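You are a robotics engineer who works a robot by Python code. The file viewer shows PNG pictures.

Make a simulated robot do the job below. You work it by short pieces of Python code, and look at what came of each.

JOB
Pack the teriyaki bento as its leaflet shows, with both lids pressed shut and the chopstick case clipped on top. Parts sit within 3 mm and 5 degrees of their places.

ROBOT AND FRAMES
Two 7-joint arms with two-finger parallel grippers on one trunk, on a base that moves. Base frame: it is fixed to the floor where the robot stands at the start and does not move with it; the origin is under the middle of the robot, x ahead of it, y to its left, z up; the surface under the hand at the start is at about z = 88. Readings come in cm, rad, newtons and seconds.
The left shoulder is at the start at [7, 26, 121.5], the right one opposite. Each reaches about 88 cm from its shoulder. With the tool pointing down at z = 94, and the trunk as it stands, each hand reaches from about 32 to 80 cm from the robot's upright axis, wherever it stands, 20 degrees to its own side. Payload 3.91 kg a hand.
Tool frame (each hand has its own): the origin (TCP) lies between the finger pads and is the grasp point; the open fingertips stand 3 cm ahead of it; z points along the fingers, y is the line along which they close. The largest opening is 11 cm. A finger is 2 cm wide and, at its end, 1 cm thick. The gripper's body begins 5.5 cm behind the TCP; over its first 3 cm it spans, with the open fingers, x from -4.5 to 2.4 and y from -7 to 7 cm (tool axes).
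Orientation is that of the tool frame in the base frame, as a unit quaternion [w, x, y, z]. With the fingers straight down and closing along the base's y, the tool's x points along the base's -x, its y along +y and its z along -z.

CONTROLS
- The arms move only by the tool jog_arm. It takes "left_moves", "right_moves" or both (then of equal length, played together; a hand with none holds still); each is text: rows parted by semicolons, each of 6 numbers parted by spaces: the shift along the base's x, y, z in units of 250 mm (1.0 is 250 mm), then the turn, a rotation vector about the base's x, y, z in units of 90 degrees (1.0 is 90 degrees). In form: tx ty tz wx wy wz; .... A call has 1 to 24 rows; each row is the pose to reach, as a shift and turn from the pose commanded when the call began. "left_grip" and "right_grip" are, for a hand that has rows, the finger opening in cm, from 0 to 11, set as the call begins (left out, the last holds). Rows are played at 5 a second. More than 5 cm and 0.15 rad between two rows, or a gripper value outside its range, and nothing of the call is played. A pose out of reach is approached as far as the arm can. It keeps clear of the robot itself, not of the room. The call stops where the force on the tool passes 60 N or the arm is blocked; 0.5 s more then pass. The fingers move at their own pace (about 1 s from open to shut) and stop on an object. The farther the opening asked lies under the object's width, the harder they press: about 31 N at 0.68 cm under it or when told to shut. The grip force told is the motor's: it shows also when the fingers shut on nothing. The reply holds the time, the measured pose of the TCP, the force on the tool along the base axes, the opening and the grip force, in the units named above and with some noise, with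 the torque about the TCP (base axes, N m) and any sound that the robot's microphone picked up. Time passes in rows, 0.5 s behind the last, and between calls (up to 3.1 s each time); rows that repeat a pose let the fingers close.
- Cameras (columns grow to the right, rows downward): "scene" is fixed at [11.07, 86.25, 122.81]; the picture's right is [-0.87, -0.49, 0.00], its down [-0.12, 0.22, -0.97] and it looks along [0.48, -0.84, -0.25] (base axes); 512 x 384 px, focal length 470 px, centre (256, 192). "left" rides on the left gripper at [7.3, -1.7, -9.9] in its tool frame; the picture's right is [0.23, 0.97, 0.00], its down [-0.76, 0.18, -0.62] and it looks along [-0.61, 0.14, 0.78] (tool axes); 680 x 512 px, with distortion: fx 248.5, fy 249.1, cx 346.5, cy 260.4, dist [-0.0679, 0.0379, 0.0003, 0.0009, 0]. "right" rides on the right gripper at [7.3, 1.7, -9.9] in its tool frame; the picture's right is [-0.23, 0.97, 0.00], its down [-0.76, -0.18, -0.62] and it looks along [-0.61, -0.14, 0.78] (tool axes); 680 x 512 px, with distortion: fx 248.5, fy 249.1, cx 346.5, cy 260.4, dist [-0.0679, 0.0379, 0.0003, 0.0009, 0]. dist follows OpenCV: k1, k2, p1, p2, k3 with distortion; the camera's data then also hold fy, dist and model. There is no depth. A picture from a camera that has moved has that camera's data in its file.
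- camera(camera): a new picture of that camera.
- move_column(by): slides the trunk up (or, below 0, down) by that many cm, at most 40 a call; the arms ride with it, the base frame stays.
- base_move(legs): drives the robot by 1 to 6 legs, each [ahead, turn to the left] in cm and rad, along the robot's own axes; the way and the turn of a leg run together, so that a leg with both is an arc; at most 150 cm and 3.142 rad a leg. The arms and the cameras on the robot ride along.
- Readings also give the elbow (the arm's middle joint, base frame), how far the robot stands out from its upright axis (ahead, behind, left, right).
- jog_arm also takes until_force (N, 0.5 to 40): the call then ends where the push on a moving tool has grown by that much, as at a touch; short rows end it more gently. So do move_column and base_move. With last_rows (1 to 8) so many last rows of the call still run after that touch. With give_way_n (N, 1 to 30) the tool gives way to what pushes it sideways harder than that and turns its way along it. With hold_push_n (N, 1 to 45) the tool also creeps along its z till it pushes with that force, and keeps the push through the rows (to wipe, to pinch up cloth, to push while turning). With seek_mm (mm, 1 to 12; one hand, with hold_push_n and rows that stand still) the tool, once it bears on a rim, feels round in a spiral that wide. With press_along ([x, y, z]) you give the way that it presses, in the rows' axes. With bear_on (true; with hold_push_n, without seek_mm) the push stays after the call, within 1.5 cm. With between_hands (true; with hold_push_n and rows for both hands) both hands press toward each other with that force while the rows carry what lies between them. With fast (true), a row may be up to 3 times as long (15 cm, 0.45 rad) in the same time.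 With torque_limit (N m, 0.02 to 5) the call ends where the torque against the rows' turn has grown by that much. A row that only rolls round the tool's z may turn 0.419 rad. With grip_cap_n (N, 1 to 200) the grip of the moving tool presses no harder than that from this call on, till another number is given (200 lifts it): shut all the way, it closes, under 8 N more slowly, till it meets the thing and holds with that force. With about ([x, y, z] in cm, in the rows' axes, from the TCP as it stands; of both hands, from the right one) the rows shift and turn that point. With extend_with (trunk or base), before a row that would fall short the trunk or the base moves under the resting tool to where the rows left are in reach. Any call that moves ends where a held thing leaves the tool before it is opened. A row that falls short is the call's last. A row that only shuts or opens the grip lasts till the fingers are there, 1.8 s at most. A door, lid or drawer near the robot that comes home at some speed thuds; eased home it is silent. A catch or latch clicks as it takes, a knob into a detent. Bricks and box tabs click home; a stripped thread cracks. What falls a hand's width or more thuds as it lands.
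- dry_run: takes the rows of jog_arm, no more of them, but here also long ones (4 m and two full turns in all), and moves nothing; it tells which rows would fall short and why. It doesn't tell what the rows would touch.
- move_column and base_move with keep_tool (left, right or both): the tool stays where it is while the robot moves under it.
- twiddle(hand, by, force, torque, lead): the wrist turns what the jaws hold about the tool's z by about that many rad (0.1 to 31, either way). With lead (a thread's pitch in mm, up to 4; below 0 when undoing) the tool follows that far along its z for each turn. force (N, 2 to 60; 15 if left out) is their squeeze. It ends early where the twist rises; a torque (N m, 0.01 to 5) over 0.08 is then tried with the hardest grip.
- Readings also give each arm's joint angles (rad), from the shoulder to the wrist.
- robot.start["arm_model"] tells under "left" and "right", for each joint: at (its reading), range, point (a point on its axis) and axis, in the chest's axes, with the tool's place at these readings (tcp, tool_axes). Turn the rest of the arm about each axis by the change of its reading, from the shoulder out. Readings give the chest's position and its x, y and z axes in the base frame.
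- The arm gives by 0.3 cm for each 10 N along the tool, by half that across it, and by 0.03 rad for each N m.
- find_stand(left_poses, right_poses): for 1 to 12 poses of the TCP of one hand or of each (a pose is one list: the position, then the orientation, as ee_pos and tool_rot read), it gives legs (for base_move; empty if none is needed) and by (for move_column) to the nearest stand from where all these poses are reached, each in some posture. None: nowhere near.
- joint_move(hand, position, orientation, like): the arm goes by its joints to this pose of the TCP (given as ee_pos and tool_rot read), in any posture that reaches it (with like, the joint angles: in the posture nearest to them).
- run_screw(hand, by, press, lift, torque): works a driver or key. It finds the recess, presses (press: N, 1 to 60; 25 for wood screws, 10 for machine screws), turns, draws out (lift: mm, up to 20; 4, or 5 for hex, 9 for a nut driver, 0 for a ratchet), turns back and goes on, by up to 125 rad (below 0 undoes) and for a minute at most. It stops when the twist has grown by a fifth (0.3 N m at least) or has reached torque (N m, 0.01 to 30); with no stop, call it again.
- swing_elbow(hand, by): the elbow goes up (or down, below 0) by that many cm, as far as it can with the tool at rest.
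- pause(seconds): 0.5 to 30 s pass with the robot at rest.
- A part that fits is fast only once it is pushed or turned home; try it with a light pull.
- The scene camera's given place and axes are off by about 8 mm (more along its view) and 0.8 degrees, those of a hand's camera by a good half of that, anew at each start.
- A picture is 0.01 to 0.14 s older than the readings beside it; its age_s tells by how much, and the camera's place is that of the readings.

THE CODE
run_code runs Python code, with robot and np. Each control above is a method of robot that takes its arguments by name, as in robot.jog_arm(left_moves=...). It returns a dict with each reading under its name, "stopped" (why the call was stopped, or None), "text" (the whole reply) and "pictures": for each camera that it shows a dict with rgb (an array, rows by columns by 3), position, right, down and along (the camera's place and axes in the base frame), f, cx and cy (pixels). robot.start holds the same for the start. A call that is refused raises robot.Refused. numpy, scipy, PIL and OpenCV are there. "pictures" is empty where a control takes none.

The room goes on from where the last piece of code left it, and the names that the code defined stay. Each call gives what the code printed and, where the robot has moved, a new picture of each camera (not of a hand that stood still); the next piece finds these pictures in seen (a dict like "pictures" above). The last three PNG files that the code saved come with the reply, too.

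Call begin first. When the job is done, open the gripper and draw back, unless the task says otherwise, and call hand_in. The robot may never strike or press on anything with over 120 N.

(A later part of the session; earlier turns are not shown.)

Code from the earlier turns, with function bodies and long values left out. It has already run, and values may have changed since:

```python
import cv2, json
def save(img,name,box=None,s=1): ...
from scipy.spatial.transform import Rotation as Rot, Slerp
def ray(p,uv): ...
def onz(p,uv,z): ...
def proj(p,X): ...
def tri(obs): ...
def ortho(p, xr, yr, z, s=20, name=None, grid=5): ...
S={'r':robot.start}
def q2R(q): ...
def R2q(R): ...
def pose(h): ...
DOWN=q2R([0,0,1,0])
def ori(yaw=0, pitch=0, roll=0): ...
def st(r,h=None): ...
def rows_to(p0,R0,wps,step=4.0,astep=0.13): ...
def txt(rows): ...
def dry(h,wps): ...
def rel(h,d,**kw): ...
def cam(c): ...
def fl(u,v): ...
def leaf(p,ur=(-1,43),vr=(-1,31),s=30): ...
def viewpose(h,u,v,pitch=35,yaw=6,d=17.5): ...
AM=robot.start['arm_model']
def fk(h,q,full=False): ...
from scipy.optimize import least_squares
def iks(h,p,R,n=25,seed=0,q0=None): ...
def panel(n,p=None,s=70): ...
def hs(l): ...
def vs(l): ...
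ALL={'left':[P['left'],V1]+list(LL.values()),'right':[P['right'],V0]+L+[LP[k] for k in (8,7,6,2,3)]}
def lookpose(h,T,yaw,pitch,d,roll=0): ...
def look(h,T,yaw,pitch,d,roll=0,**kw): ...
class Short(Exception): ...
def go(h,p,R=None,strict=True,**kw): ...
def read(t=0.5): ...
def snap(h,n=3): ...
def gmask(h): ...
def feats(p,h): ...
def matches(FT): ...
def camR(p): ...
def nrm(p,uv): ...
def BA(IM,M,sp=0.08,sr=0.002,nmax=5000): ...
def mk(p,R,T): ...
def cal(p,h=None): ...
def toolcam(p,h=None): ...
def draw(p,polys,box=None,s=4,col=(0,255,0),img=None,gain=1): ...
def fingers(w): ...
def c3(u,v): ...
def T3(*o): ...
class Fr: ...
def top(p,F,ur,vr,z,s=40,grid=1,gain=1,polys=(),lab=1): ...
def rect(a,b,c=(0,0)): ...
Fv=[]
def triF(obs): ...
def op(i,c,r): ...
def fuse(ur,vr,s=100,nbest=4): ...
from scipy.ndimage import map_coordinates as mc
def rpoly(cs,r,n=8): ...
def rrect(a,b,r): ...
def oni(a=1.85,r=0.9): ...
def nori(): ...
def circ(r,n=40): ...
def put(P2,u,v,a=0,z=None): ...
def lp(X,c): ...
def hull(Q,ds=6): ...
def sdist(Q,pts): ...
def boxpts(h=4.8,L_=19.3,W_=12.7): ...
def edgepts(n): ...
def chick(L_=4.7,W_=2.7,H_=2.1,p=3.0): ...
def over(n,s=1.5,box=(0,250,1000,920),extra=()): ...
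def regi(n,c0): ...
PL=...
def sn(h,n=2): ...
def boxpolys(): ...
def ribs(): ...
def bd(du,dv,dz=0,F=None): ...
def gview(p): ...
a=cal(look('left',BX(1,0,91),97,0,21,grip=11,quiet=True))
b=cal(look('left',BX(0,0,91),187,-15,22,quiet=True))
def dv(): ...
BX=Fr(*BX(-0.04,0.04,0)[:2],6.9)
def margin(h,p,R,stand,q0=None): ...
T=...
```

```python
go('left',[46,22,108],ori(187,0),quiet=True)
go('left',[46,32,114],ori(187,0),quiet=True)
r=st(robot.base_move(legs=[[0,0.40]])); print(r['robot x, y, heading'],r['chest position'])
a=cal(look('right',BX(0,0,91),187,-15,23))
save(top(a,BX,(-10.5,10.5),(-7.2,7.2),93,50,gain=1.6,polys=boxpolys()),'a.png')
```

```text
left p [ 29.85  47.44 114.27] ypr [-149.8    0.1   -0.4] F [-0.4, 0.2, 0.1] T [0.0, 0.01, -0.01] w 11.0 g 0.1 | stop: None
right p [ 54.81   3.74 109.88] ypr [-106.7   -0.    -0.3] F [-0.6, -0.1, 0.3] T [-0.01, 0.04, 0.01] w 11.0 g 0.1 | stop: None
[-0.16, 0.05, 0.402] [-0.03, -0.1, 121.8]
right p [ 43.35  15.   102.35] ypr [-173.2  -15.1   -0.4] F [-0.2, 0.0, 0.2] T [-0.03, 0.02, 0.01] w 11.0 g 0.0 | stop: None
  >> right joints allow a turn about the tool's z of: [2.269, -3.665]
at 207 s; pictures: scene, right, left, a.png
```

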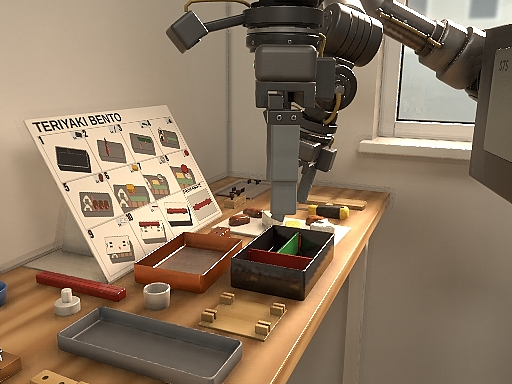

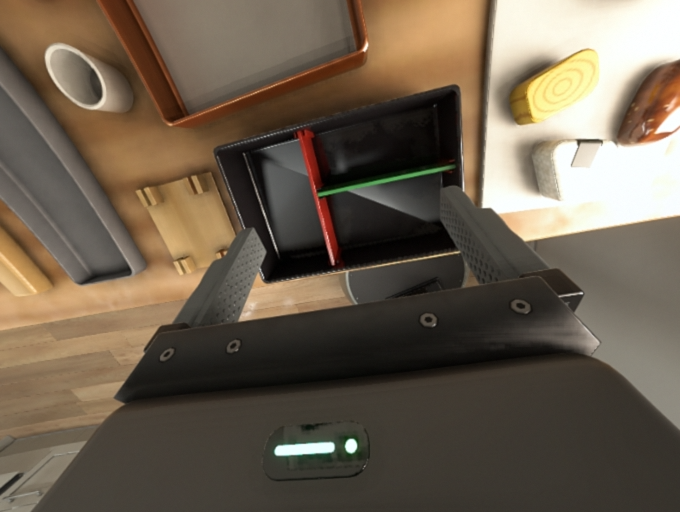

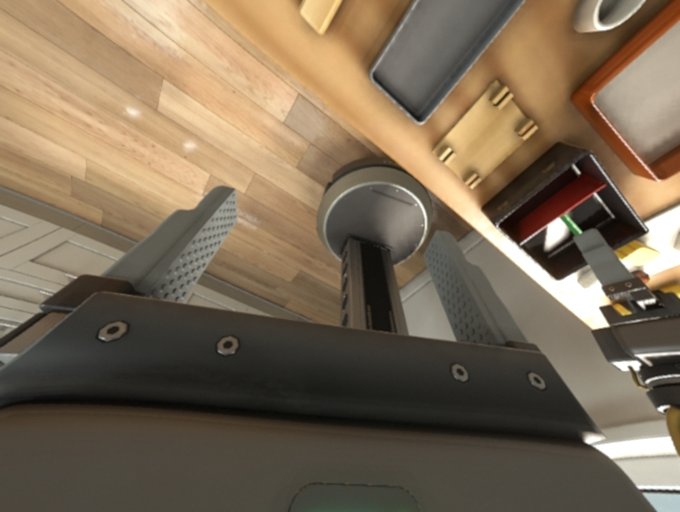

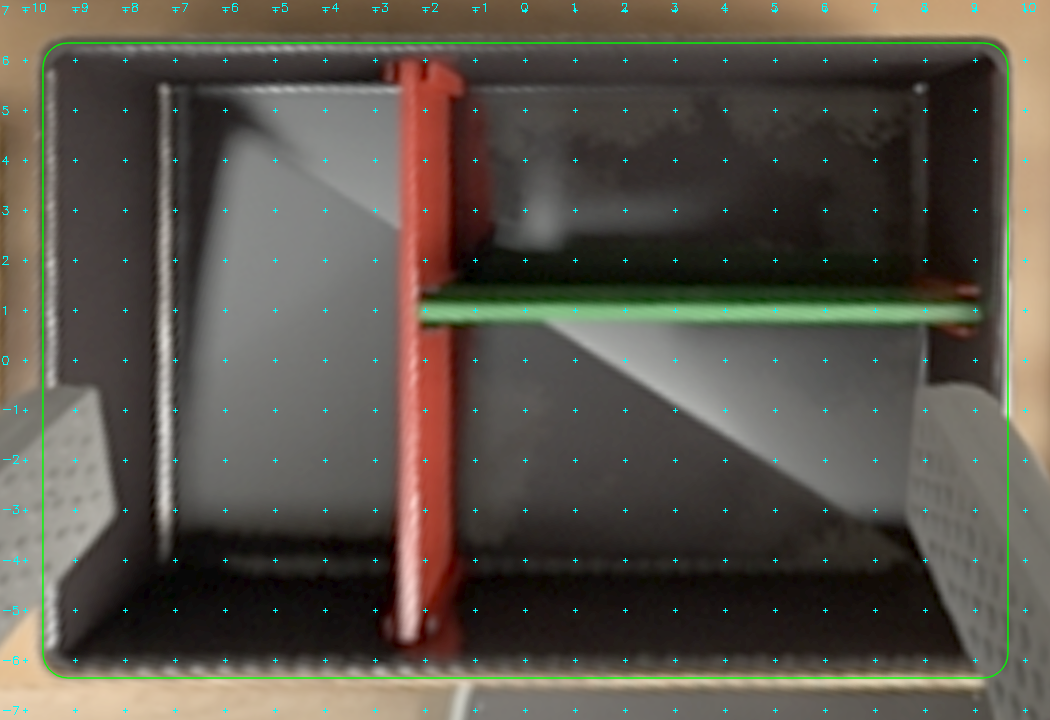

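```python
def handmask(p):
    h=p['h']; tc=toolcam(p); m=np.full((512,680),255,np.uint8); w=p['w']
    body=[(0,335),(95,285),(550,345),(680,470),(680,512),(0,512)] if h=='left' else [(680,440),(545,270),(135,355),(20,512),(680,512)]
    cv2.fillPoly(m,[np.array(body,np.int32)],0)
    for s in (1,-1):
        X=[(x_,s*(w/2+y_),z_) for x_ in(-1.3,1.3) for y_,z_ in((-0.2,3.2),(1.2,3.2),(1.9,0),(2.6,-5),(-0.2,-5))]
        cv2.fillConvexPoly(m,cv2.convexHull(proj(tc,X).astype(np.int32)),0)
    return m
def shifted(p,F,d):
    # move the camera (and tool) by d=(du,dv,dz,yaw deg) about the frame's origin
    Rz=Rot.from_euler('z',d[3],degrees=True); o=F(0,0,0); t=bd(d[0],d[1],d[2],F)
    q=mk(p,Rz.as_matrix()@camR(p),Rz.apply(p['position']-o)+o+t); q['tp']=Rz.apply(p['tp']-o)+o+t; q['tR']=Rz*p['tR']; return q
def fitbox(p,verbose=True,win=0.35,sig=(0.25,0.25,0.1,0.6)):
    im=p['rgb'].astype(np.float32); g=np.sqrt(im.mean(2)); sm=im.sum(2)+30
    red=cv2.GaussianBlur(im[...,0]-im[...,1],(0,0),0.5); grn=cv2.GaussianBlur(im[...,1]-im[...,0],(0,0),0.5); m=handmask(p)
    q=p; d=np.zeros(4)
    for it in range(3):
        c=BX.inv(q['position']); E=[]
        for s in(1,-1):
            if s*c[0]<9.4: E+=[((s*9.65,v,92.93),(s,0),g,1,0+(s>0)) for v in np.arange(-5.5,5.6,0.5)]
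            if s*c[1]<6.1: E+=[((u,s*6.35,92.93),(0,s),g,1,2+(s>0)) for u in np.arange(-8.75,8.8,0.7)]
        s=1 if c[0]<-2.55 else -1; E+=[((-2.55+s*0.15,v,92.36),(s,0),red,-1,4) for v in np.arange(-5,5.1,0.4) if abs(v-0.85)>0.7]
        s=1 if c[1]<0.85 else -1; E+=[((u,0.85+s*0.15,92.36),(0,s),grn,-1,5) for u in np.arange(-1.6,8.6,0.4)]
        ts=np.arange(-win,win+1e-6,0.025); obs=[]
        for X,n,ch,sg,k in E:
            uv=proj(q,BX(X[0]+n[0]*ts,X[1]+n[1]*ts,X[2]))
            if uv.min()<2 or uv[:,0].max()>677 or uv[:,1].max()>509 or m[uv[:,1].astype(int),uv[:,0].astype(int)].min()==0: continue
            pr=mc(ch,uv[:,::-1].T,order=1); gr=sg*np.convolve(np.gradient(pr),np.array([1,2,3,2,1])/9,'same'); i=gr[2:-2].argmax()+2
            if gr[i]<(0.08 if k<4 else 1.5) or i in(2,len(ts)-3): continue
            obs.append((X,n,uv[i],k))
        X=np.array([o[0] for o in obs]);N=np.array([o[1] for o in obs]);UV=np.array([o[2] for o in obs]);K=np.array([o[3] for o in obs])
        def f(d):
            qq=shifted(p,BX,d); v=ray(qq,UV); Y=BX.inv(qq['position']+v*((X[:,2]-qq['position'][2])/v[:,2])[:,None])
            r=((Y-X)[:,:2]*N).sum(1)/0.05; return np.r_[np.sign(r)*np.sqrt(np.log1p(r*r))*np.where(K>3,0.8,0.5),d/np.array(sig)]
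        d=least_squares(f,d).x; q=shifted(p,BX,d)
    v=ray(q,UV); Y=BX.inv(q['position']+v*((X[:,2]-q['position'][2])/v[:,2])[:,None]); r=((Y-X)[:,:2]*N).sum(1)
    if verbose: print('fit',np.round(d,2),{'LRNFrg'[k]:(int((K==k).sum()),round(float(np.median(r[K==k])),2)) for k in np.unique(K)},'tcp',np.round(BX.inv(q['tp']),2),'yaw %.1f'%((q['tR']*DOWN.inv()).as_euler('ZYX',degrees=True)[0]-BX.a))
    return q
for p in (a,b): q=fitbox(p)
fitbox(cal(ALL['left'][-2]));
```

```text
fit [-0.02 -0.    0.12  0.2 ] {'L': (11, -0.12), 'R': (11, -0.03), 'N': (25, 0.0), 'F': (26, -0.15), 'r': (22, 0.0), 'g': (26, 0.0)} tcp [  0.44  -0.99 102.26] yaw -179.9
fit [-0.    0.07  0.07  0.07] {'L': (11, -0.15), 'R': (11, 0.02), 'N': (13, -0.17), 'F': (26, -0.09), 'r': (22, 0.0), 'g': (26, 0.0)} tcp [ -0.25  -1.07 101.41] yaw -180.2
fit [ 0.23  0.1   0.21 -0.3 ] {'L': (12, -0.14), 'R': (23, -0.01), 'N': (26, 0.01), 'F': (26, -0.05), 'r': (22, -0.0), 'g': (26, -0.01)} tcp [  2.4    0.44 100.3 ] yaw 90.1
at 207 s; pictures: none, as the robot has not moved
```

```python
def fitbox(p,verbose=True,win=0.4,sig=(0.25,0.25,0.08,0.5)):
    im=p['rgb'].astype(np.float32)
    g=cv2.GaussianBlur(im[...,0]-im[...,2],(0,0),0.5); red=cv2.GaussianBlur(im[...,0]-im[...,1],(0,0),0.5); grn=-red; m=handmask(p)
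    q=p; d=np.zeros(4)
    for it in range(3):
        c=BX.inv(q['position']); E=[]
        for s in(1,-1):
            if s*c[0]<9.4: E+=[((s*9.65,v,92.93),(s,0),g,1,0+(s>0)) for v in np.arange(-5.5,5.6,0.5)]
            if s*c[1]<6.1: E+=[((u,s*6.35,92.93),(0,s),g,1,2+(s>0)) for u in np.arange(-8.75,8.8,0.7)]
        s=1 if c[0]<-2.55 else -1; E+=[((-2.55+s*0.15,v,92.36),(s,0),red,-1,4) for v in np.arange(-5,5.1,0.4) if abs(v-0.85)>0.7]
        s=1 if c[1]<0.85 else -1; E+=[((u,0.85+s*0.15,92.36),(0,s),grn,-1,5) for u in np.arange(-1.6,8.6,0.4)]
        ts=np.arange(-win,win+1e-6,0.025); obs=[]
        for X,n,ch,sg,k in E:
            uv=proj(q,BX(X[0]+n[0]*ts,X[1]+n[1]*ts,X[2]))
            if uv.min()<2 or uv[:,0].max()>677 or uv[:,1].max()>509 or m[uv[:,1].astype(int),uv[:,0].astype(int)].min()==0: continue
            pr=mc(ch,uv[:,::-1].T,order=1); gr=sg*np.convolve(np.gradient(pr),np.array([1,2,3,2,1])/9,'same'); i=gr[2:-2].argmax()+2
            if gr[i]<1.8 or i in(2,len(ts)-3): continue
            obs.append((X,n,uv[i],k))
        X=np.array([o[0] for o in obs]);N=np.array([o[1] for o in obs]);UV=np.array([o[2] for o in obs]);K=np.array([o[3] for o in obs])
        def rs(qq):
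            v=ray(qq,UV); Y=BX.inv(qq['position']+v*((X[:,2]-qq['position'][2])/v[:,2])[:,None]); return ((Y-X)[:,:2]*N).sum(1)
        def f(d):
            r=rs(shifted(p,BX,d))/0.05; return np.r_[np.sign(r)*np.sqrt(np.log1p(r*r))*0.5,d/np.array(sig)]
        d=least_squares(f,d).x; q=shifted(p,BX,d)
    r=rs(q); q['d']=d
    if verbose: print('fit',np.round(d,2),{'LRNFrg'[k]:(int((K==k).sum()),round(float(np.median(r[K==k])),2)) for k in np.unique(K)},'tcp',np.round(BX.inv(q['tp']),2),'yaw %.1f'%(((q['tR']*DOWN.inv()).as_euler('ZYX',degrees=True)[0]-BX.a)%360))
    return q
for p in (a,b,cal(ALL['left'][-2])): q=fitbox(p)
def st(r,h=None):
    S['r']=r
    for a in ([h] if h else ['left','right']):
        p,R=pose(a); e=(R*DOWN.inv()).as_euler('ZYX',degrees=True)
        print(a[0],np.round(p,2),'box',np.round(BX.inv(p)[:2],2),'ypr',np.round([e[0]%360,-e[1],e[2]],1),'F',r[a+'_contact_force'],'T',r[a+'_torque'],'w',r[a+'_grip_width'],'g',r[a+'_grasp_force'],('| STOP '+r['stopped'][:70]) if r['stopped'] else '')
    known=('t:','left_','right_','trunk travel','robot x','stands out','chest ','left joints allow','right joints allow','stopped in')
    for l in r['text'].split('\n'):
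        if l.strip() and not l.startswith(known) and not l.startswith('at '): print('  >>',l)
    return r
# a piece's frame: v points from its base to its apex
OA=Fr(57.87,-4.62,103.5); OB=Fr(45.15,-3.78,173.5)
o=[top(Fv[i],F,(-3.5,3.5),(-3.2,3.8),91.42,45,polys=[oni(),nori()]) for F,ii in ((OA,(0,1,3)),(OB,(1,2,3))) for i in ii]
save(vs([hs(o[:3]),hs(o[3:])]),'a.png')
```

```text
fit [-0.06 -0.08 -0.11  0.07] {'L': (11, 0.13), 'R': (12, -0.0), 'N': (24, -0.02), 'F': (26, 0.02), 'r': (22, -0.01), 'g': (26, 0.05)} tcp [  0.4   -1.07 102.03] yaw 179.9
fit [ 0.    0.01 -0.18  0.16] {'L': (11, 0.07), 'R': (11, 0.0), 'N': (9, 0.02), 'F': (23, 0.05), 'r': (22, -0.02), 'g': (26, 0.02)} tcp [ -0.25  -1.13 101.17] yaw 179.8
fit [ 0.08 -0.02 -0.16  0.02] {'L': (23, 0.05), 'R': (23, -0.0), 'N': (26, 0.0), 'F': (26, 0.02), 'r': (22, -0.1), 'g': (26, 0.05)} tcp [ 2.24  0.34 99.93] yaw 90.4
at 207 s; pictures: a.png
```

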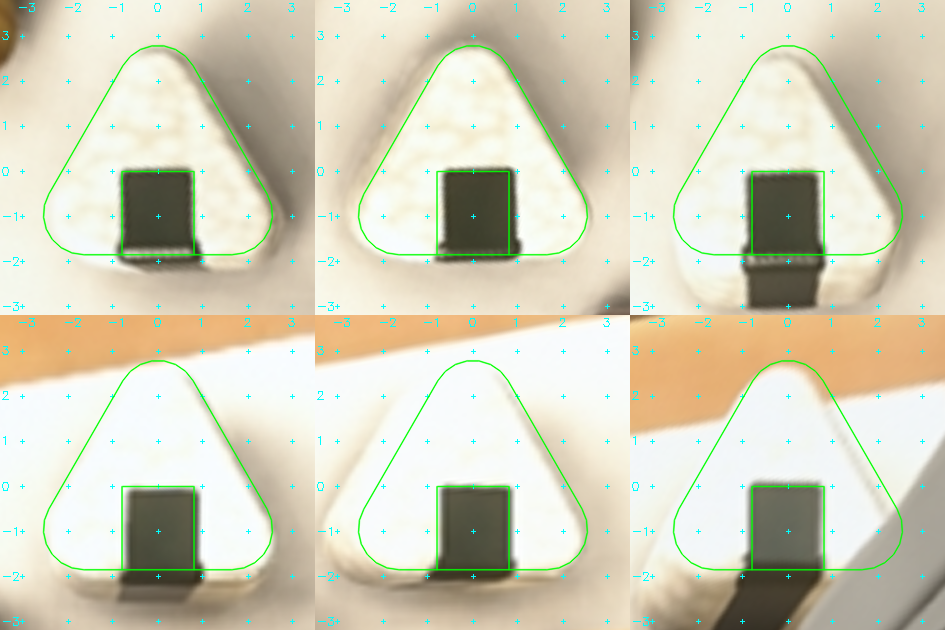

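```python
import inspect
EST={}
def est(h):
    if h not in EST: EST[h]=pose(h)
    return EST[h]
def jog(h,rows,grip=None,**kw):
    p0,R0=est(h); a={h+'_moves':txt(rows)}
    if grip is not None: a[h+'_grip']=grip
    r=robot.jog_arm(**a,**kw); S['r']=r
    pp=p0+rows[-1][:3]*25; RR=Rot.from_rotvec(rows[-1][3:]*np.pi/2)*R0; pm,Rm=pose(h)
    loaded=np.linalg.norm(r[h+'_contact_force'])>2.5
    if r['stopped'] or 'out of reach' in r['text'] or 'hold_push_n' in kw or (np.linalg.norm(pp-pm)>0.5 and not loaded): EST[h]=(pm,Rm)
    elif loaded or np.linalg.norm(rows[-1])<1e-3: EST[h]=(pp,RR)
    else: EST[h]=(pp+0.3*(pm-pp),Rot.from_rotvec(0.3*(Rm*RR.inv()).as_rotvec())*RR)
    return r
def go(h,p,R=None,grip=None,step=4.0,astep=0.13,hold=0,quiet=True,strict=True,**kw):
    while True:
        p0,R0=est(h); rows=rows_to(p0,R0,[(p,R)],step,astep)
        more=len(rows)+hold>24
        rows=rows[:20] if more else rows+[rows[-1]]*hold
        r=jog(h,rows,grip,**kw)
        bad='out of reach' in r['text'] or bool(r['stopped'])
        if not more or bad: break
    if not quiet or bad: st(r,h)
    if strict and bad and not('until_force' in kw and r['stopped']): raise Short(r['stopped'] or 'short')
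    return r
def rel(h,d,dyaw=0,step=4.0,hold=0,grip=None,quiet=False,**kw):
    rows=rows_to(np.zeros(3),Rot.identity(),[(d,Rot.from_euler('z',dyaw,degrees=True))],step); rows+=[rows[-1]]*hold
    r=jog(h,rows[:24],grip,**kw)
    if not quiet or r['stopped']: st(r,h)
    return r
_fit=inspect.getsource(fitbox) if False else None
RIM=(9.70,6.40,92.96)
def fitbox(p,verbose=True,win=0.4,sig=(0.25,0.25,0.08,0.5)):
    im=p['rgb'].astype(np.float32)
    g=cv2.GaussianBlur(im[...,0]-im[...,2],(0,0),0.5); red=cv2.GaussianBlur(im[...,0]-im[...,1],(0,0),0.5); grn=-red; m=handmask(p)
    q=p; d=np.zeros(4)
    for it in range(3):
        c=BX.inv(q['position']); E=[]
        for s in(1,-1):
            if s*c[0]<9.4: E+=[((s*RIM[0],v,RIM[2]),(s,0),g,1,0+(s>0)) for v in np.arange(-5.5,5.6,0.5)]
            if s*c[1]<6.1: E+=[((u,s*RIM[1],RIM[2]),(0,s),g,1,2+(s>0)) for u in np.arange(-8.75,8.8,0.7)]
        s=1 if c[0]<-2.55 else -1; E+=[((-2.55+s*0.16,v,92.4),(s,0),red,-1,4) for v in np.arange(-5,5.1,0.4) if abs(v-0.85)>0.7]
        s=1 if c[1]<0.85 else -1; E+=[((u,0.85+s*0.16,92.4),(0,s),grn,-1,5) for u in np.arange(-1.6,8.6,0.4)]
        ts=np.arange(-win,win+1e-6,0.025); obs=[]
        for X,n,ch,sg,k in E:
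            uv=proj(q,BX(X[0]+n[0]*ts,X[1]+n[1]*ts,X[2]))
            if uv.min()<2 or uv[:,0].max()>677 or uv[:,1].max()>509 or m[uv[:,1].astype(int),uv[:,0].astype(int)].min()==0: continue
            pr=mc(ch,uv[:,::-1].T,order=1); gr=sg*np.convolve(np.gradient(pr),np.array([1,2,3,2,1])/9,'same'); i=gr[2:-2].argmax()+2
            if gr[i]<1.8 or i in(2,len(ts)-3): continue
            obs.append((X,n,uv[i],k))
        X=np.array([o[0] for o in obs]);N=np.array([o[1] for o in obs]);UV=np.array([o[2] for o in obs]);K=np.array([o[3] for o in obs])
        def rs(qq):
            v=ray(qq,UV); Y=BX.inv(qq['position']+v*((X[:,2]-qq['position'][2])/v[:,2])[:,None]); return ((Y-X)[:,:2]*N).sum(1)
        def f(d):
            r=rs(shifted(p,BX,d))/0.05; return np.r_[np.sign(r)*np.sqrt(np.log1p(r*r))*0.5,d/np.array(sig)]
        d=least_squares(f,d).x; q=shifted(p,BX,d)
    r=rs(q); q['d']=d; q['yaw']=((q['tR']*DOWN.inv()).as_euler('ZYX',degrees=True)[0]-BX.a)%360
    if verbose: print('fit',np.round(d,2),{'LRNFrg'[k]:(int((K==k).sum()),round(float(np.median(r[K==k])),2)) for k in np.unique(K)},'tcp',np.round(BX.inv(q['tp']),2),'yaw %.1f'%q['yaw'])
    return q
def boxpolys(): return [rrect(19.4,12.8,.5)]
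H='right'
go(H,OA(0,0.45,101),ori(193.5,0),grip=6.3)
go(H,OA(0,0.45,96),ori(193.5,0),hold=1)
p=sn(H); print(OA.inv(p['tp']))
save(top(p,OA,(-4,4),(-4,5),91.42,55,polys=[oni(),nori()]),'a.png')
```

```text
[ 0.039  0.546 95.998]
at 211 s; pictures: scene, right, a.png
```

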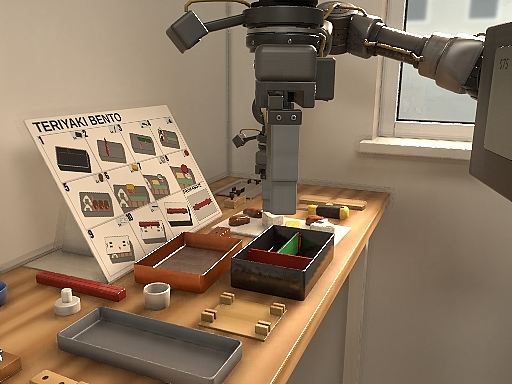

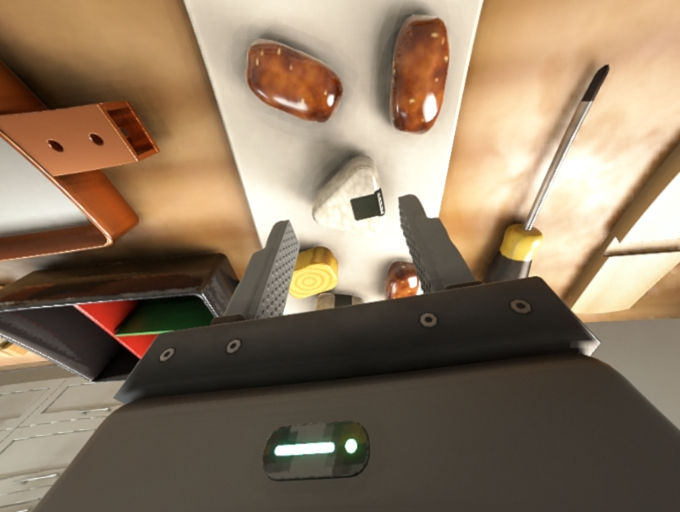

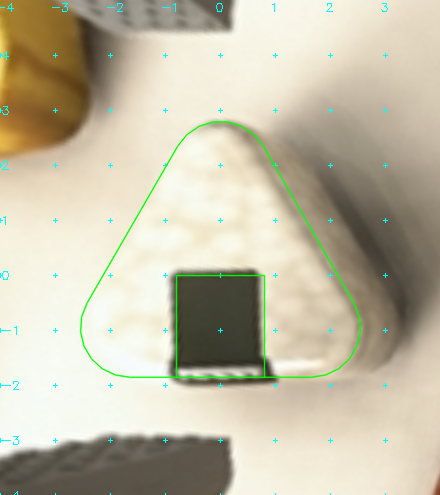

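```python
go(H,OA(-0.03,0.45,93.4),ori(193.5,0),step=0.7,until_force=4,quiet=False)
rel(H,[0,0,0],grip=0,hold=8,grip_cap_n=6)
rel(H,[0,0,7.5],step=1.2)
go(H,BX(-6.02,2.35,100.5),ori(96.9,0),step=2.5,astep=0.1)
go(H,BX(-6.02,2.35,98.6),ori(96.9,0),step=1,hold=1,quiet=False)
p=fitbox(sn(H)); t=BX.inv(p['tp'])
save(top(p,BX,(-10,-2),(-1.5,6.5),t[2]-1.98,70,polys=[put(oni(),t[0],t[1]-0.45),put(nori(),t[0],t[1]-0.45)]),'a.png')
```

```text
r [57.64 -4.08 93.46] box [21.18 10.86] ypr [193.4   0.    0.2] F [-1.0, -0.2, 0.0] T [0.0, -0.02, -0.01] w 6.32 g 0.1 
r [57.6  -4.2  93.53] box [21.29 10.81] ypr [193.4   0.    0.2] F [-0.6, 0.2, 0.6] T [0.0, 0.0, 0.02] w 4.81 g 8.1 
r [ 57.74  -4.26 100.85] box [21.37 10.94] ypr [193.4   0.    0.2] F [0.3, 0.8, -0.1] T [-0.02, -0.02, -0.08] w 4.81 g 8.0 
r [45.95 21.86 98.58] box [-5.98  2.37] ypr [97.1 -0.1  0.1] F [0.5, -0.2, -0.9] T [0.02, 0.01, 0.0] w 4.81 g 8.1 
fit [-0.14  0.06 -0.1   0.09] {'L': (6, 0.12), 'N': (16, 0.0), 'F': (15, 0.03), 'r': (22, -0.0), 'g': (14, -0.02)} tcp [-6.18  2.4  98.41] yaw 90.2
at 223 s; pictures: scene, right, a.png
```

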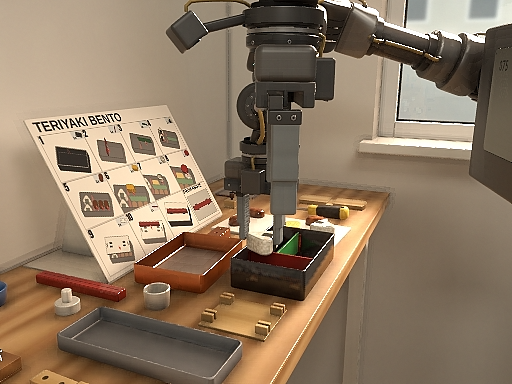

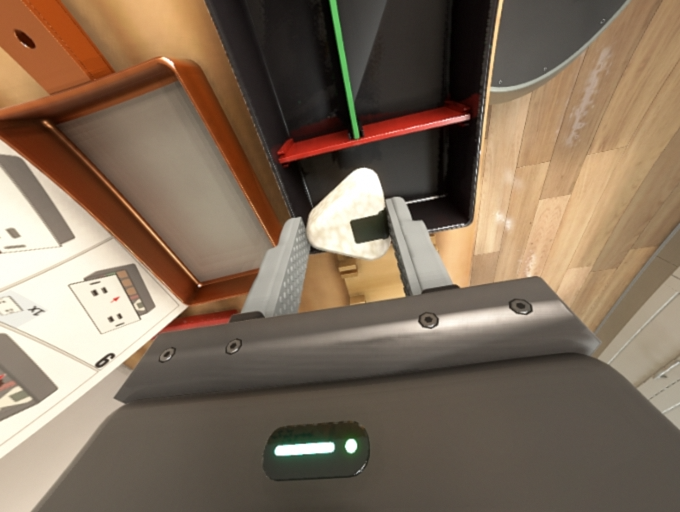

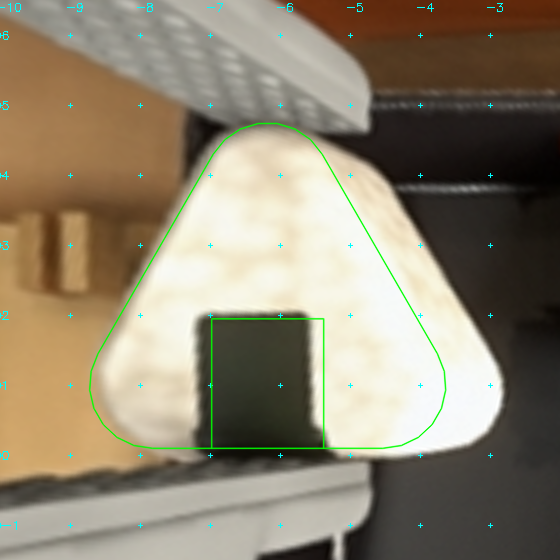

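```python
rel(H,bd(0.22,-0.07,-2.4),step=0.5,until_force=3,quiet=True)
p=fitbox(sn(H))
rel(H,[0,0,-3.3],step=0.15,until_force=2.5)
p=fitbox(sn(H)); t=BX.inv(p['tp'])
save(top(p,BX,(-10,-2),(-1.5,6.5),91.27,70,polys=[put(oni(),-6.02,t[1]-0.45),put(nori(),-6.02,t[1]-0.45)]),'a.png')
```

```text
fit [-0.17  0.13 -0.09  0.04] {'L': (11, 0.12), 'N': (12, -0.0), 'F': (13, 0.02), 'r': (19, -0.03), 'g': (14, -0.02)} tcp [-5.82  2.31 95.86] yaw 90.2
r [45.93 21.68 93.26] box [-5.81  2.33] ypr [97.1 -0.1 -0.1] F [0.4, 0.4, 0.9] T [-0.02, -0.02, 0.01] w 4.81 g 7.8 | STOP stopped in row 22 (right hand): the force on the tool changed by as mu
fit [-0.14 -0.02 -0.09  0.02] {'L': (10, 0.12), 'N': (12, -0.01), 'F': (12, 0.03), 'r': (22, -0.02), 'g': (12, -0.03)} tcp [-5.92  2.35 93.05] yaw 90.2
at 231 s; pictures: scene, right, a.png
```

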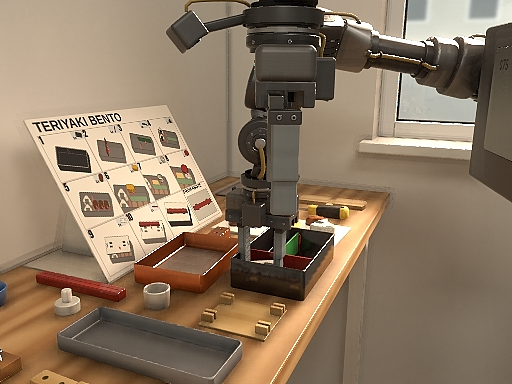

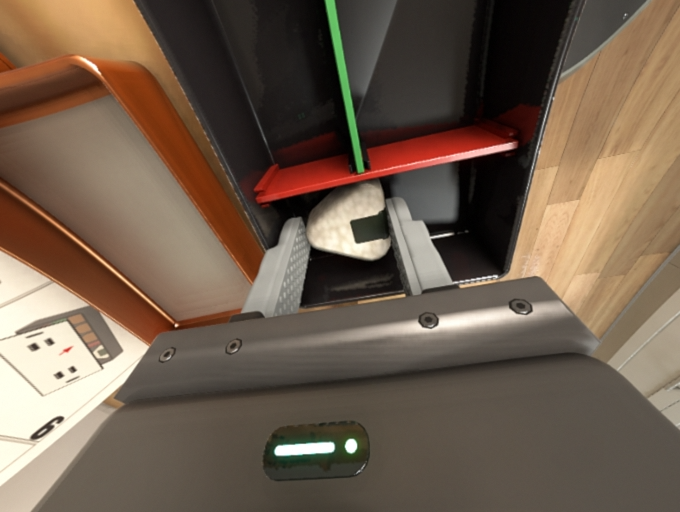

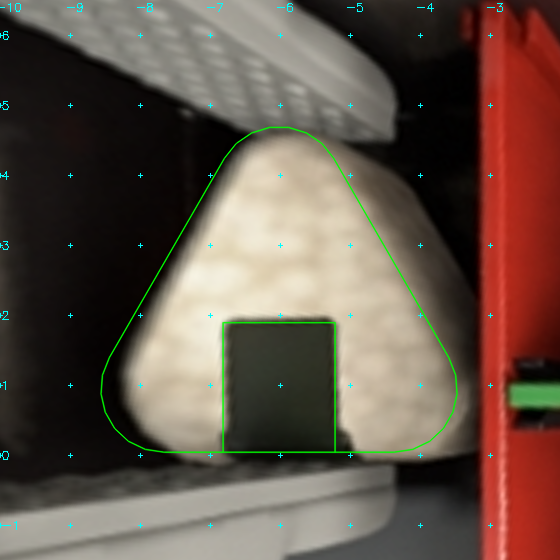

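```python
def sync(p,h='right'):
    # take the fitted tool place as the hand's estimate
    p0,R0=est(h); EST[h]=(np.r_[p['tp'][:2],0.5*(p['tp'][2]+p0[2])],Rot.concatenate([p['tR'],R0]).mean())
rel(H,[0,0,0],grip=5.25,hold=4)
rel(H,[0,0,3.8],step=0.6,quiet=True)
go(H,BX(-6.02,-1.6,97),ori(96.9,0),grip=0,hold=4,grip_cap_n=10)
go(H,BX(-6.02,-1.6,92.6),ori(96.9,0),step=0.6,until_force=3,quiet=False)
p=fitbox(sn(H)); sync(p)
go(H,BX(-6.02,0.0,92.6),ori(96.9,0),step=0.12,until_force=3,quiet=False)
rel(H,bd(0,-0.6,0),step=0.3,quiet=True)
rel(H,[0,0,4.5],step=1.5,quiet=True)
go(H,BX(-7.5,1.0,98),ori(96.9,0),grip=9,hold=4)
p=fitbox(sn(H))
def oniview(p,c1=None,c2=None,z=91.3):
    return top(p,BX,(-10,-2),(-6.6,6.6),z,55,polys=[put(f(),*c) for f in (oni,nori) for c in (c1 or PL['o1'],c2 or PL['o2'])])
save(oniview(p,(-6.02,2.95)),'a.png')
```

```text
r [45.93 21.69 93.26] box [-5.81  2.33] ypr [97.1 -0.1 -0.1] F [-0.3, -0.3, 0.4] T [0.0, -0.03, -0.04] w 5.22 g 0.1 
r [42.06 21.39 94.28] box [-5.98 -1.54] ypr [97.1  0.1 -0.1] F [-0.5, -0.7, 0.1] T [-0.01, 0.01, 0.0] w 0.0 g 4.4 | STOP stopped in row 7 (right hand): the force on the tool changed by as muc
fit [-0.16 -0.03 -0.16  0.11] {'L': (4, 0.14), 'N': (16, 0.0), 'F': (20, 0.02), 'r': (22, 0.0), 'g': (14, -0.1)} tcp [-6.07 -1.6  94.  ] yaw 90.2
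r [43.54 21.56 92.56] box [-5.97 -0.05] ypr [96.6 -0.1  0.3] F [-0.7, -0.4, -0.4] T [-0.04, -0.03, -0.01] w 0.0 g 4.5 
fit [-0.15  0.13 -0.13  0.09] {'L': (18, 0.05), 'N': (12, 0.0), 'F': (15, 0.02), 'r': (22, -0.02), 'g': (11, -0.05)} tcp [-7.56  0.96 97.73] yaw 90.1
at 247 s; pictures: scene, right, a.png
```

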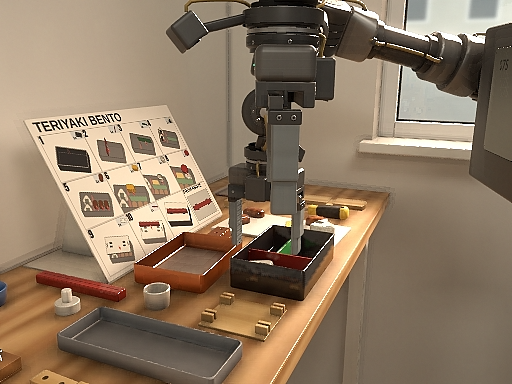

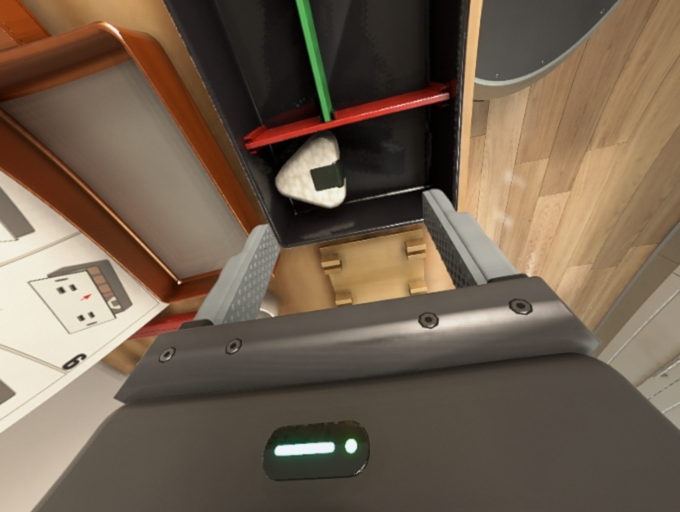

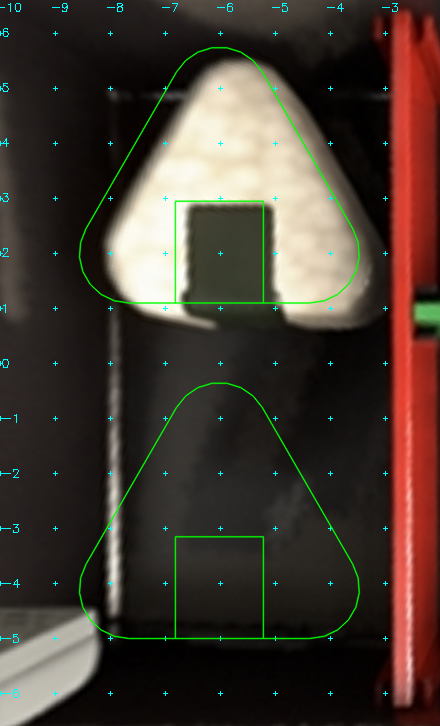

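```python
q=fitbox(cal(ALL['right'][-2]))
save(hs([oniview(q,(-6.02,1.92)),cv2.resize(q['rgb'][100:300,250:450],None,fx=3.63,fy=3.63,interpolation=cv2.INTER_CUBIC)]),'a.png')
```

```text
fit [-0.16 -0.03 -0.16  0.11] {'L': (4, 0.14), 'N': (16, 0.0), 'F': (20, 0.02), 'r': (22, 0.0), 'g': (14, -0.1)} tcp [-6.07 -1.6  94.  ] yaw 90.2
at 247 s; pictures: a.png
```

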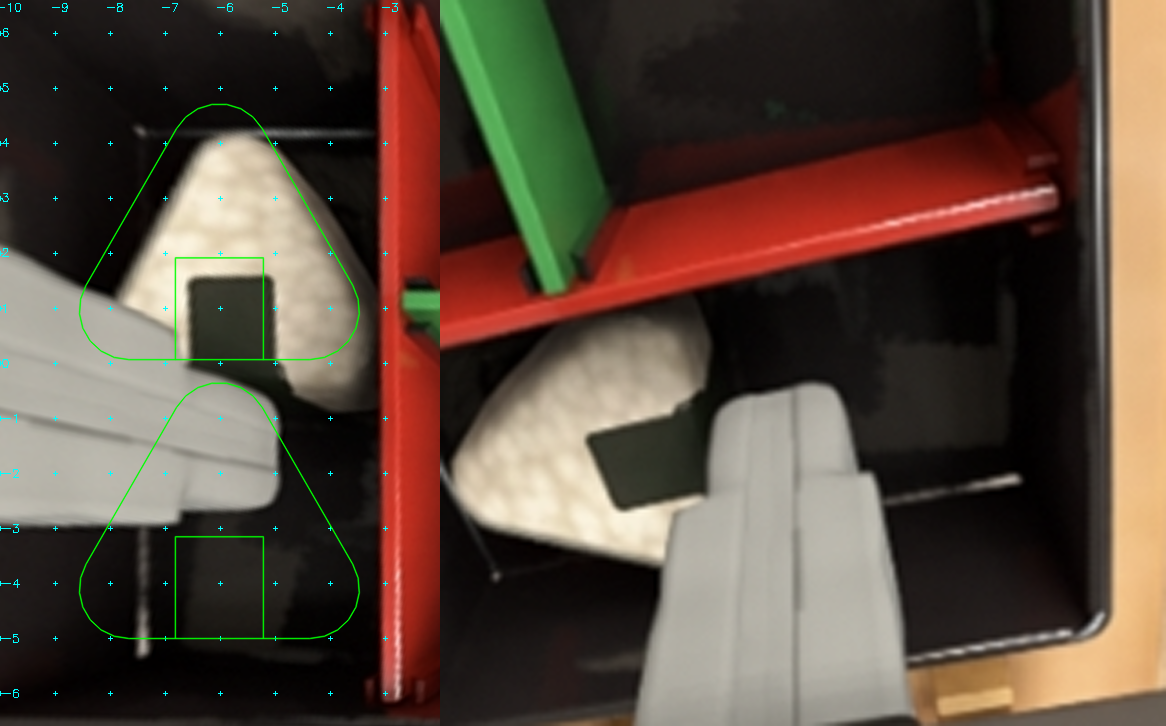

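```python
def setw(h,w,cap=200):
    jog(h,[np.zeros(6)]*2,w,grip_cap_n=cap)
    for i in range(4):
        if abs(S['r'][h+'_grip_width']-w)<0.1: break
        read(0.5)
    return S['r'][h+'_grip_width']
_fb=fitbox
def fitbox(p,**k): k.setdefault('sig',(0.25,0.25,0.035,0.4)); return _fb(p,**k)
print(setw(H,0,15))
go(H,BX(-5.85,-0.8,97),ori(96.9,0))
go(H,BX(-5.85,-0.8,92.6),ori(96.9,0),step=0.6,until_force=3,quiet=False)
p=fitbox(sn(H)); sync(p)
go(H,BX(-5.9,0.2,92.6),ori(96.9,0),step=0.1,until_force=3,quiet=False)
p=fitbox(sn(H))
rel(H,bd(0,-0.6,0),step=0.3,quiet=True)
rel(H,[0,0,6],step=1.5,quiet=True)
go(H,BX(-7.5,1.0,99),ori(186.9,0),grip=9,hold=2,grip_cap_n=200)
go(H,BX(-5,-3,99),ori(186.9,0),hold=2)
p=fitbox(sn(H)); im1=oniview(p,(-6.02,3.15),z=91.22)
go(H,OB(0,0.45,101),ori(263.5,0),grip=6.3)
go(H,OB(0,0.45,96),ori(263.5,0),hold=1)
p=sn(H); print(OB.inv(p['tp']))
save(hs([im1,top(p,OB,(-4,4),(-6.2,7),91.45,55,polys=[oni(),nori()])]),'a.png')
```

```text
0.04
r [42.89 21.27 92.51] box [-5.76 -0.73] ypr [96.9  0.2 -0.1] F [-1.0, -0.2, -0.6] T [-0.03, 0.01, 0.02] w 0.04 g 1.7 
fit [-0.14 -0.07 -0.04  0.12] {'N': (16, 0.01), 'F': (19, 0.08), 'r': (22, 0.0), 'g': (14, -0.08)} tcp [-5.97 -0.82 92.4 ] yaw 90.1
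r [43.74 21.3  92.74] box [-5.69  0.11] ypr [96.8 -0.3  0.2] F [0.0, 0.7, -0.4] T [-0.02, 0.0, 0.0] w 0.04 g 1.9 
fit [-0.18  0.11 -0.03  0.04] {'N': (13, 0.02), 'F': (19, 0.12), 'r': (21, 0.0), 'g': (13, -0.03)} tcp [-5.83  0.25 92.55] yaw 90.1
fit [ 0.02 -0.03 -0.05  0.32] {'L': (23, 0.08), 'R': (4, 0.07), 'N': (9, 0.05), 'F': (9, 0.02), 'r': (22, 0.02), 'g': (26, 0.0)} tcp [-4.89 -2.98 99.  ] yaw 180.1
[ 0.072  0.512 95.723]
at 271 s; pictures: scene, right, a.png
```

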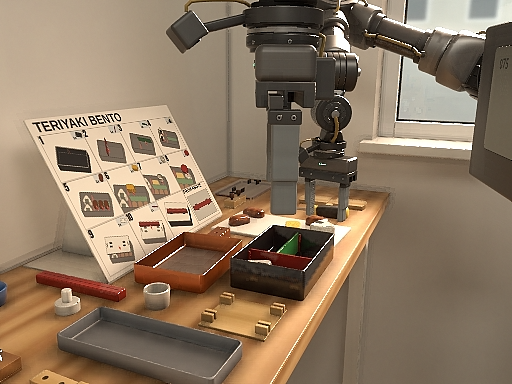

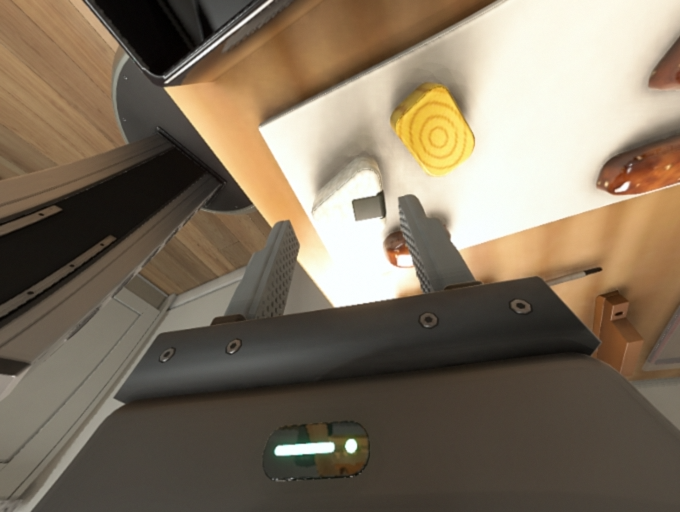

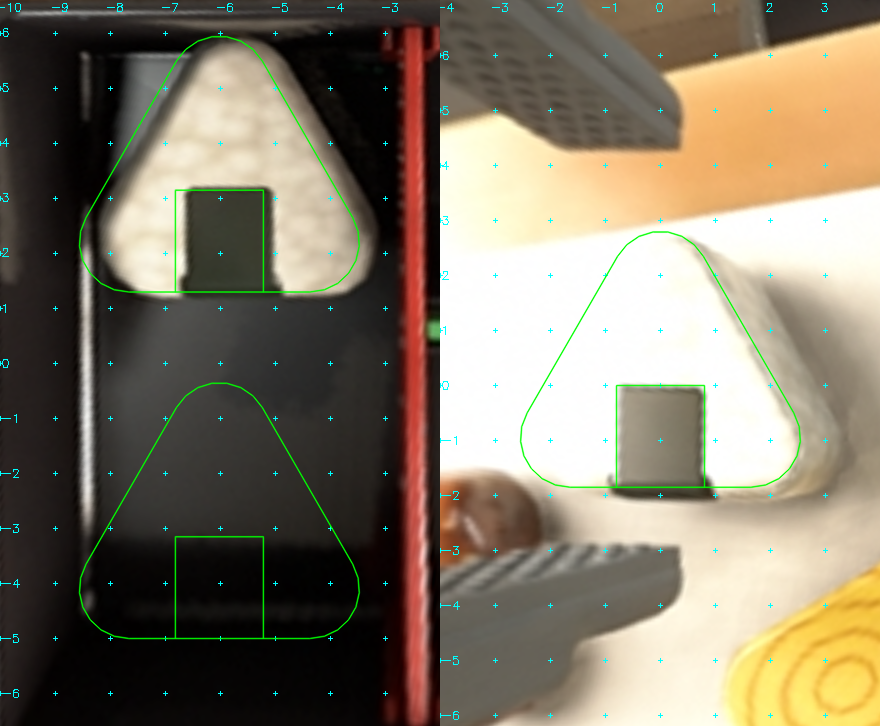

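```python
go(H,OB(0.0,0.42,93.6),ori(263.5,0),step=0.7,until_force=4,quiet=False)
rel(H,[0,0,0],grip=0,hold=8,grip_cap_n=6)
rel(H,[0,0,7.5],step=1.2)
go(H,BX(3,-2.42,101),ori(180,0),step=2.5,astep=0.1)
go(H,BX(-5.85,-2.42,100.5),ori(96.9,0),step=2.5,astep=0.1)
go(H,BX(-5.85,-2.42,98.6),ori(96.9,0),step=1,hold=1,quiet=False)
p=fitbox(sn(H)); sync(p); t=BX.inv(p['tp'])
save(top(p,BX,(-10,-2),(-6.5,1.5),t[2]-2.12,70,polys=[put(oni(),t[0],t[1]-0.45),put(nori(),t[0],t[1]-0.45)]),'a.png')
```

```text
r [44.88 -3.73 93.69] box [19.29 -1.76] ypr [263.5   0.2   0.2] F [0.0, 0.1, -0.9] T [0.01, 0.01, 0.01] w 6.29 g 0.0 
r [44.86 -3.69 93.58] box [19.25 -1.78] ypr [263.7  -0.1  -0.1] F [-0.4, 0.3, -0.9] T [0.0, -0.01, 0.0] w 4.81 g 5.7 
r [ 44.85  -3.67 101.17] box [19.23 -1.78] ypr [263.7  -0.1  -0.1] F [-0.5, -0.8, 0.8] T [0.03, -0.01, 0.0] w 4.81 g 4.8 
r [41.11 21.15 98.62] box [-5.86 -2.52] ypr [97.1 -0.   0. ] F [0.9, 1.2, -0.8] T [-0.01, 0.0, -0.02] w 4.81 g 4.9 
fit [-0.05 -0.   -0.02  0.15] {'L': (4, 0.28), 'N': (13, -0.0), 'F': (19, 0.12), 'r': (22, 0.0), 'g': (17, -0.02)} tcp [-5.92 -2.49 98.46] yaw 90.2
at 287 s; pictures: scene, right, a.png
```

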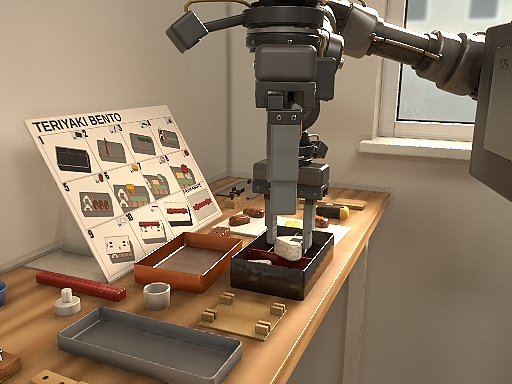

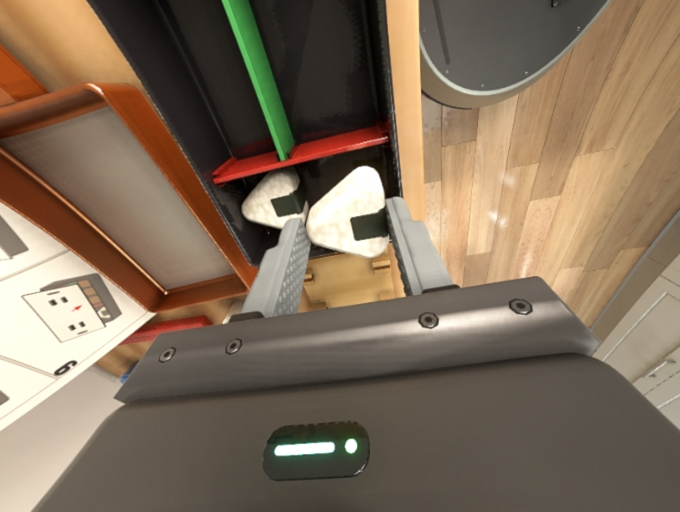

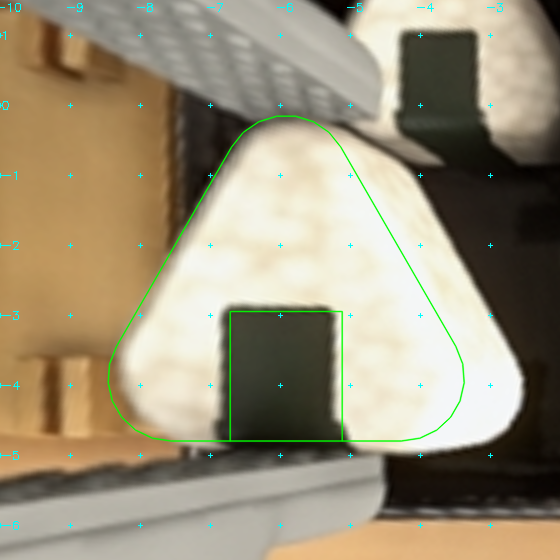

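```python
go(H,BX(-5.92,-2.42,96.3),ori(96.9,0),step=0.5,hold=1)
p=fitbox(sn(H)); sync(p)
go(H,BX(-5.92,-2.42,96.2),ori(96.9,0),hold=1)
rel(H,[0,0,-3.3],step=0.15,until_force=2.5)
p=fitbox(sn(H))
save(oniview(p,(-5.85,3.18),(-6.02,-2.87),z=91.22),'a.png')
```

```text
fit [-0.11 -0.12 -0.03  0.2 ] {'L': (11, 0.12), 'N': (11, 0.0), 'F': (20, 0.1), 'r': (22, -0.03), 'g': (16, -0.05)} tcp [-5.95 -2.4  96.24] yaw 89.8
r [41.24 21.23 93.3 ] box [-5.92 -2.38] ypr [96.9 -0.1  0.1] F [-0.1, -0.4, 0.6] T [-0.03, 0.0, 0.0] w 4.81 g 5.0 | STOP stopped in row 22 (right hand): the force on the tool changed by as mu
fit [-0.09  0.06 -0.02  0.19] {'L': (11, 0.2), 'N': (8, -0.01), 'F': (17, 0.15), 'r': (22, 0.0), 'g': (15, -0.03)} tcp [-5.97 -2.4  93.15] yaw 90.3
at 296 s; pictures: scene, right, a.png
```

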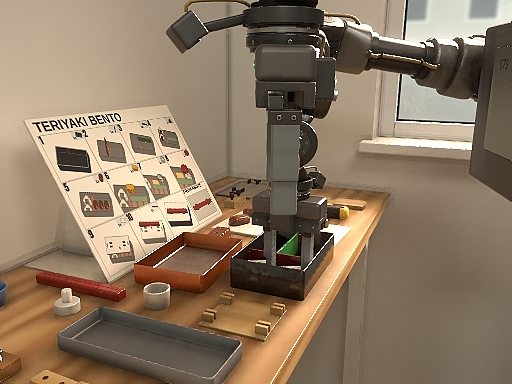

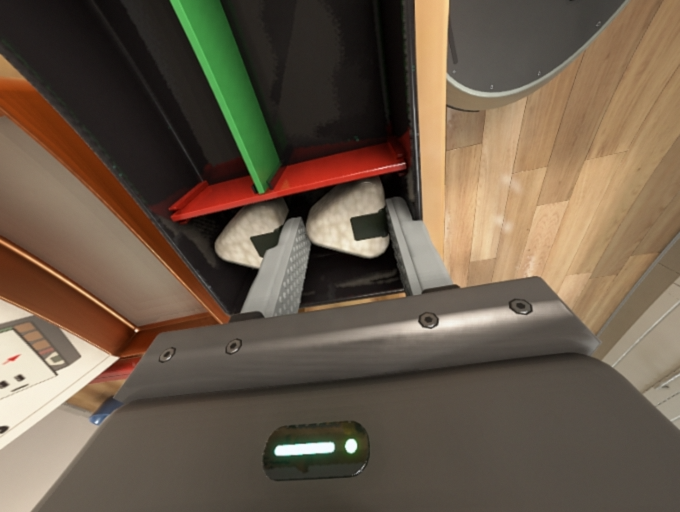

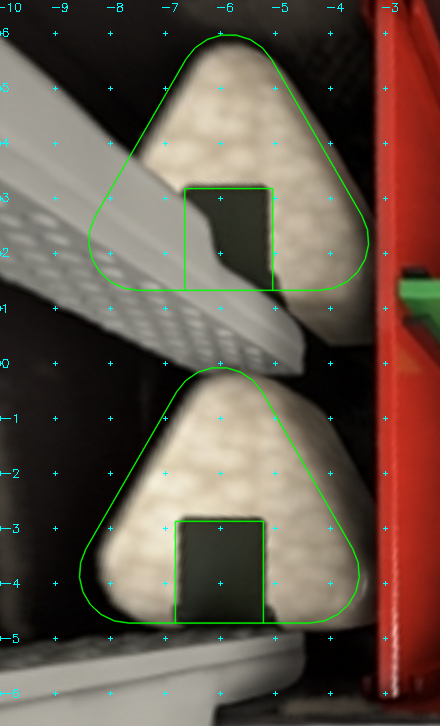

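```python
rel(H,[0,0,0],grip=5.16,hold=5)
rel(H,[0,0,3.6],step=0.3,quiet=True)
go(H,BX(-5.5,-4,100),ori(186.9,0),hold=2,grip=9,grip_cap_n=200)
p=fitbox(sn(H)); sync(p); pa=p
save(oniview(p,z=91.22),'a.png')
```

```text
r [41.14 21.18 93.27] box [-5.88 -2.48] ypr [97.  -0.1  0.1] F [-1.5, -1.0, 2.8] T [-0.04, 0.03, 0.03] w 5.08 g 0.1 
fit [ 0.24  0.   -0.    0.03] {'L': (4, 0.01), 'r': (1, -0.27)} tcp [-5.32 -4.03 99.76] yaw 179.8
at 305 s; pictures: scene, right, a.png
```

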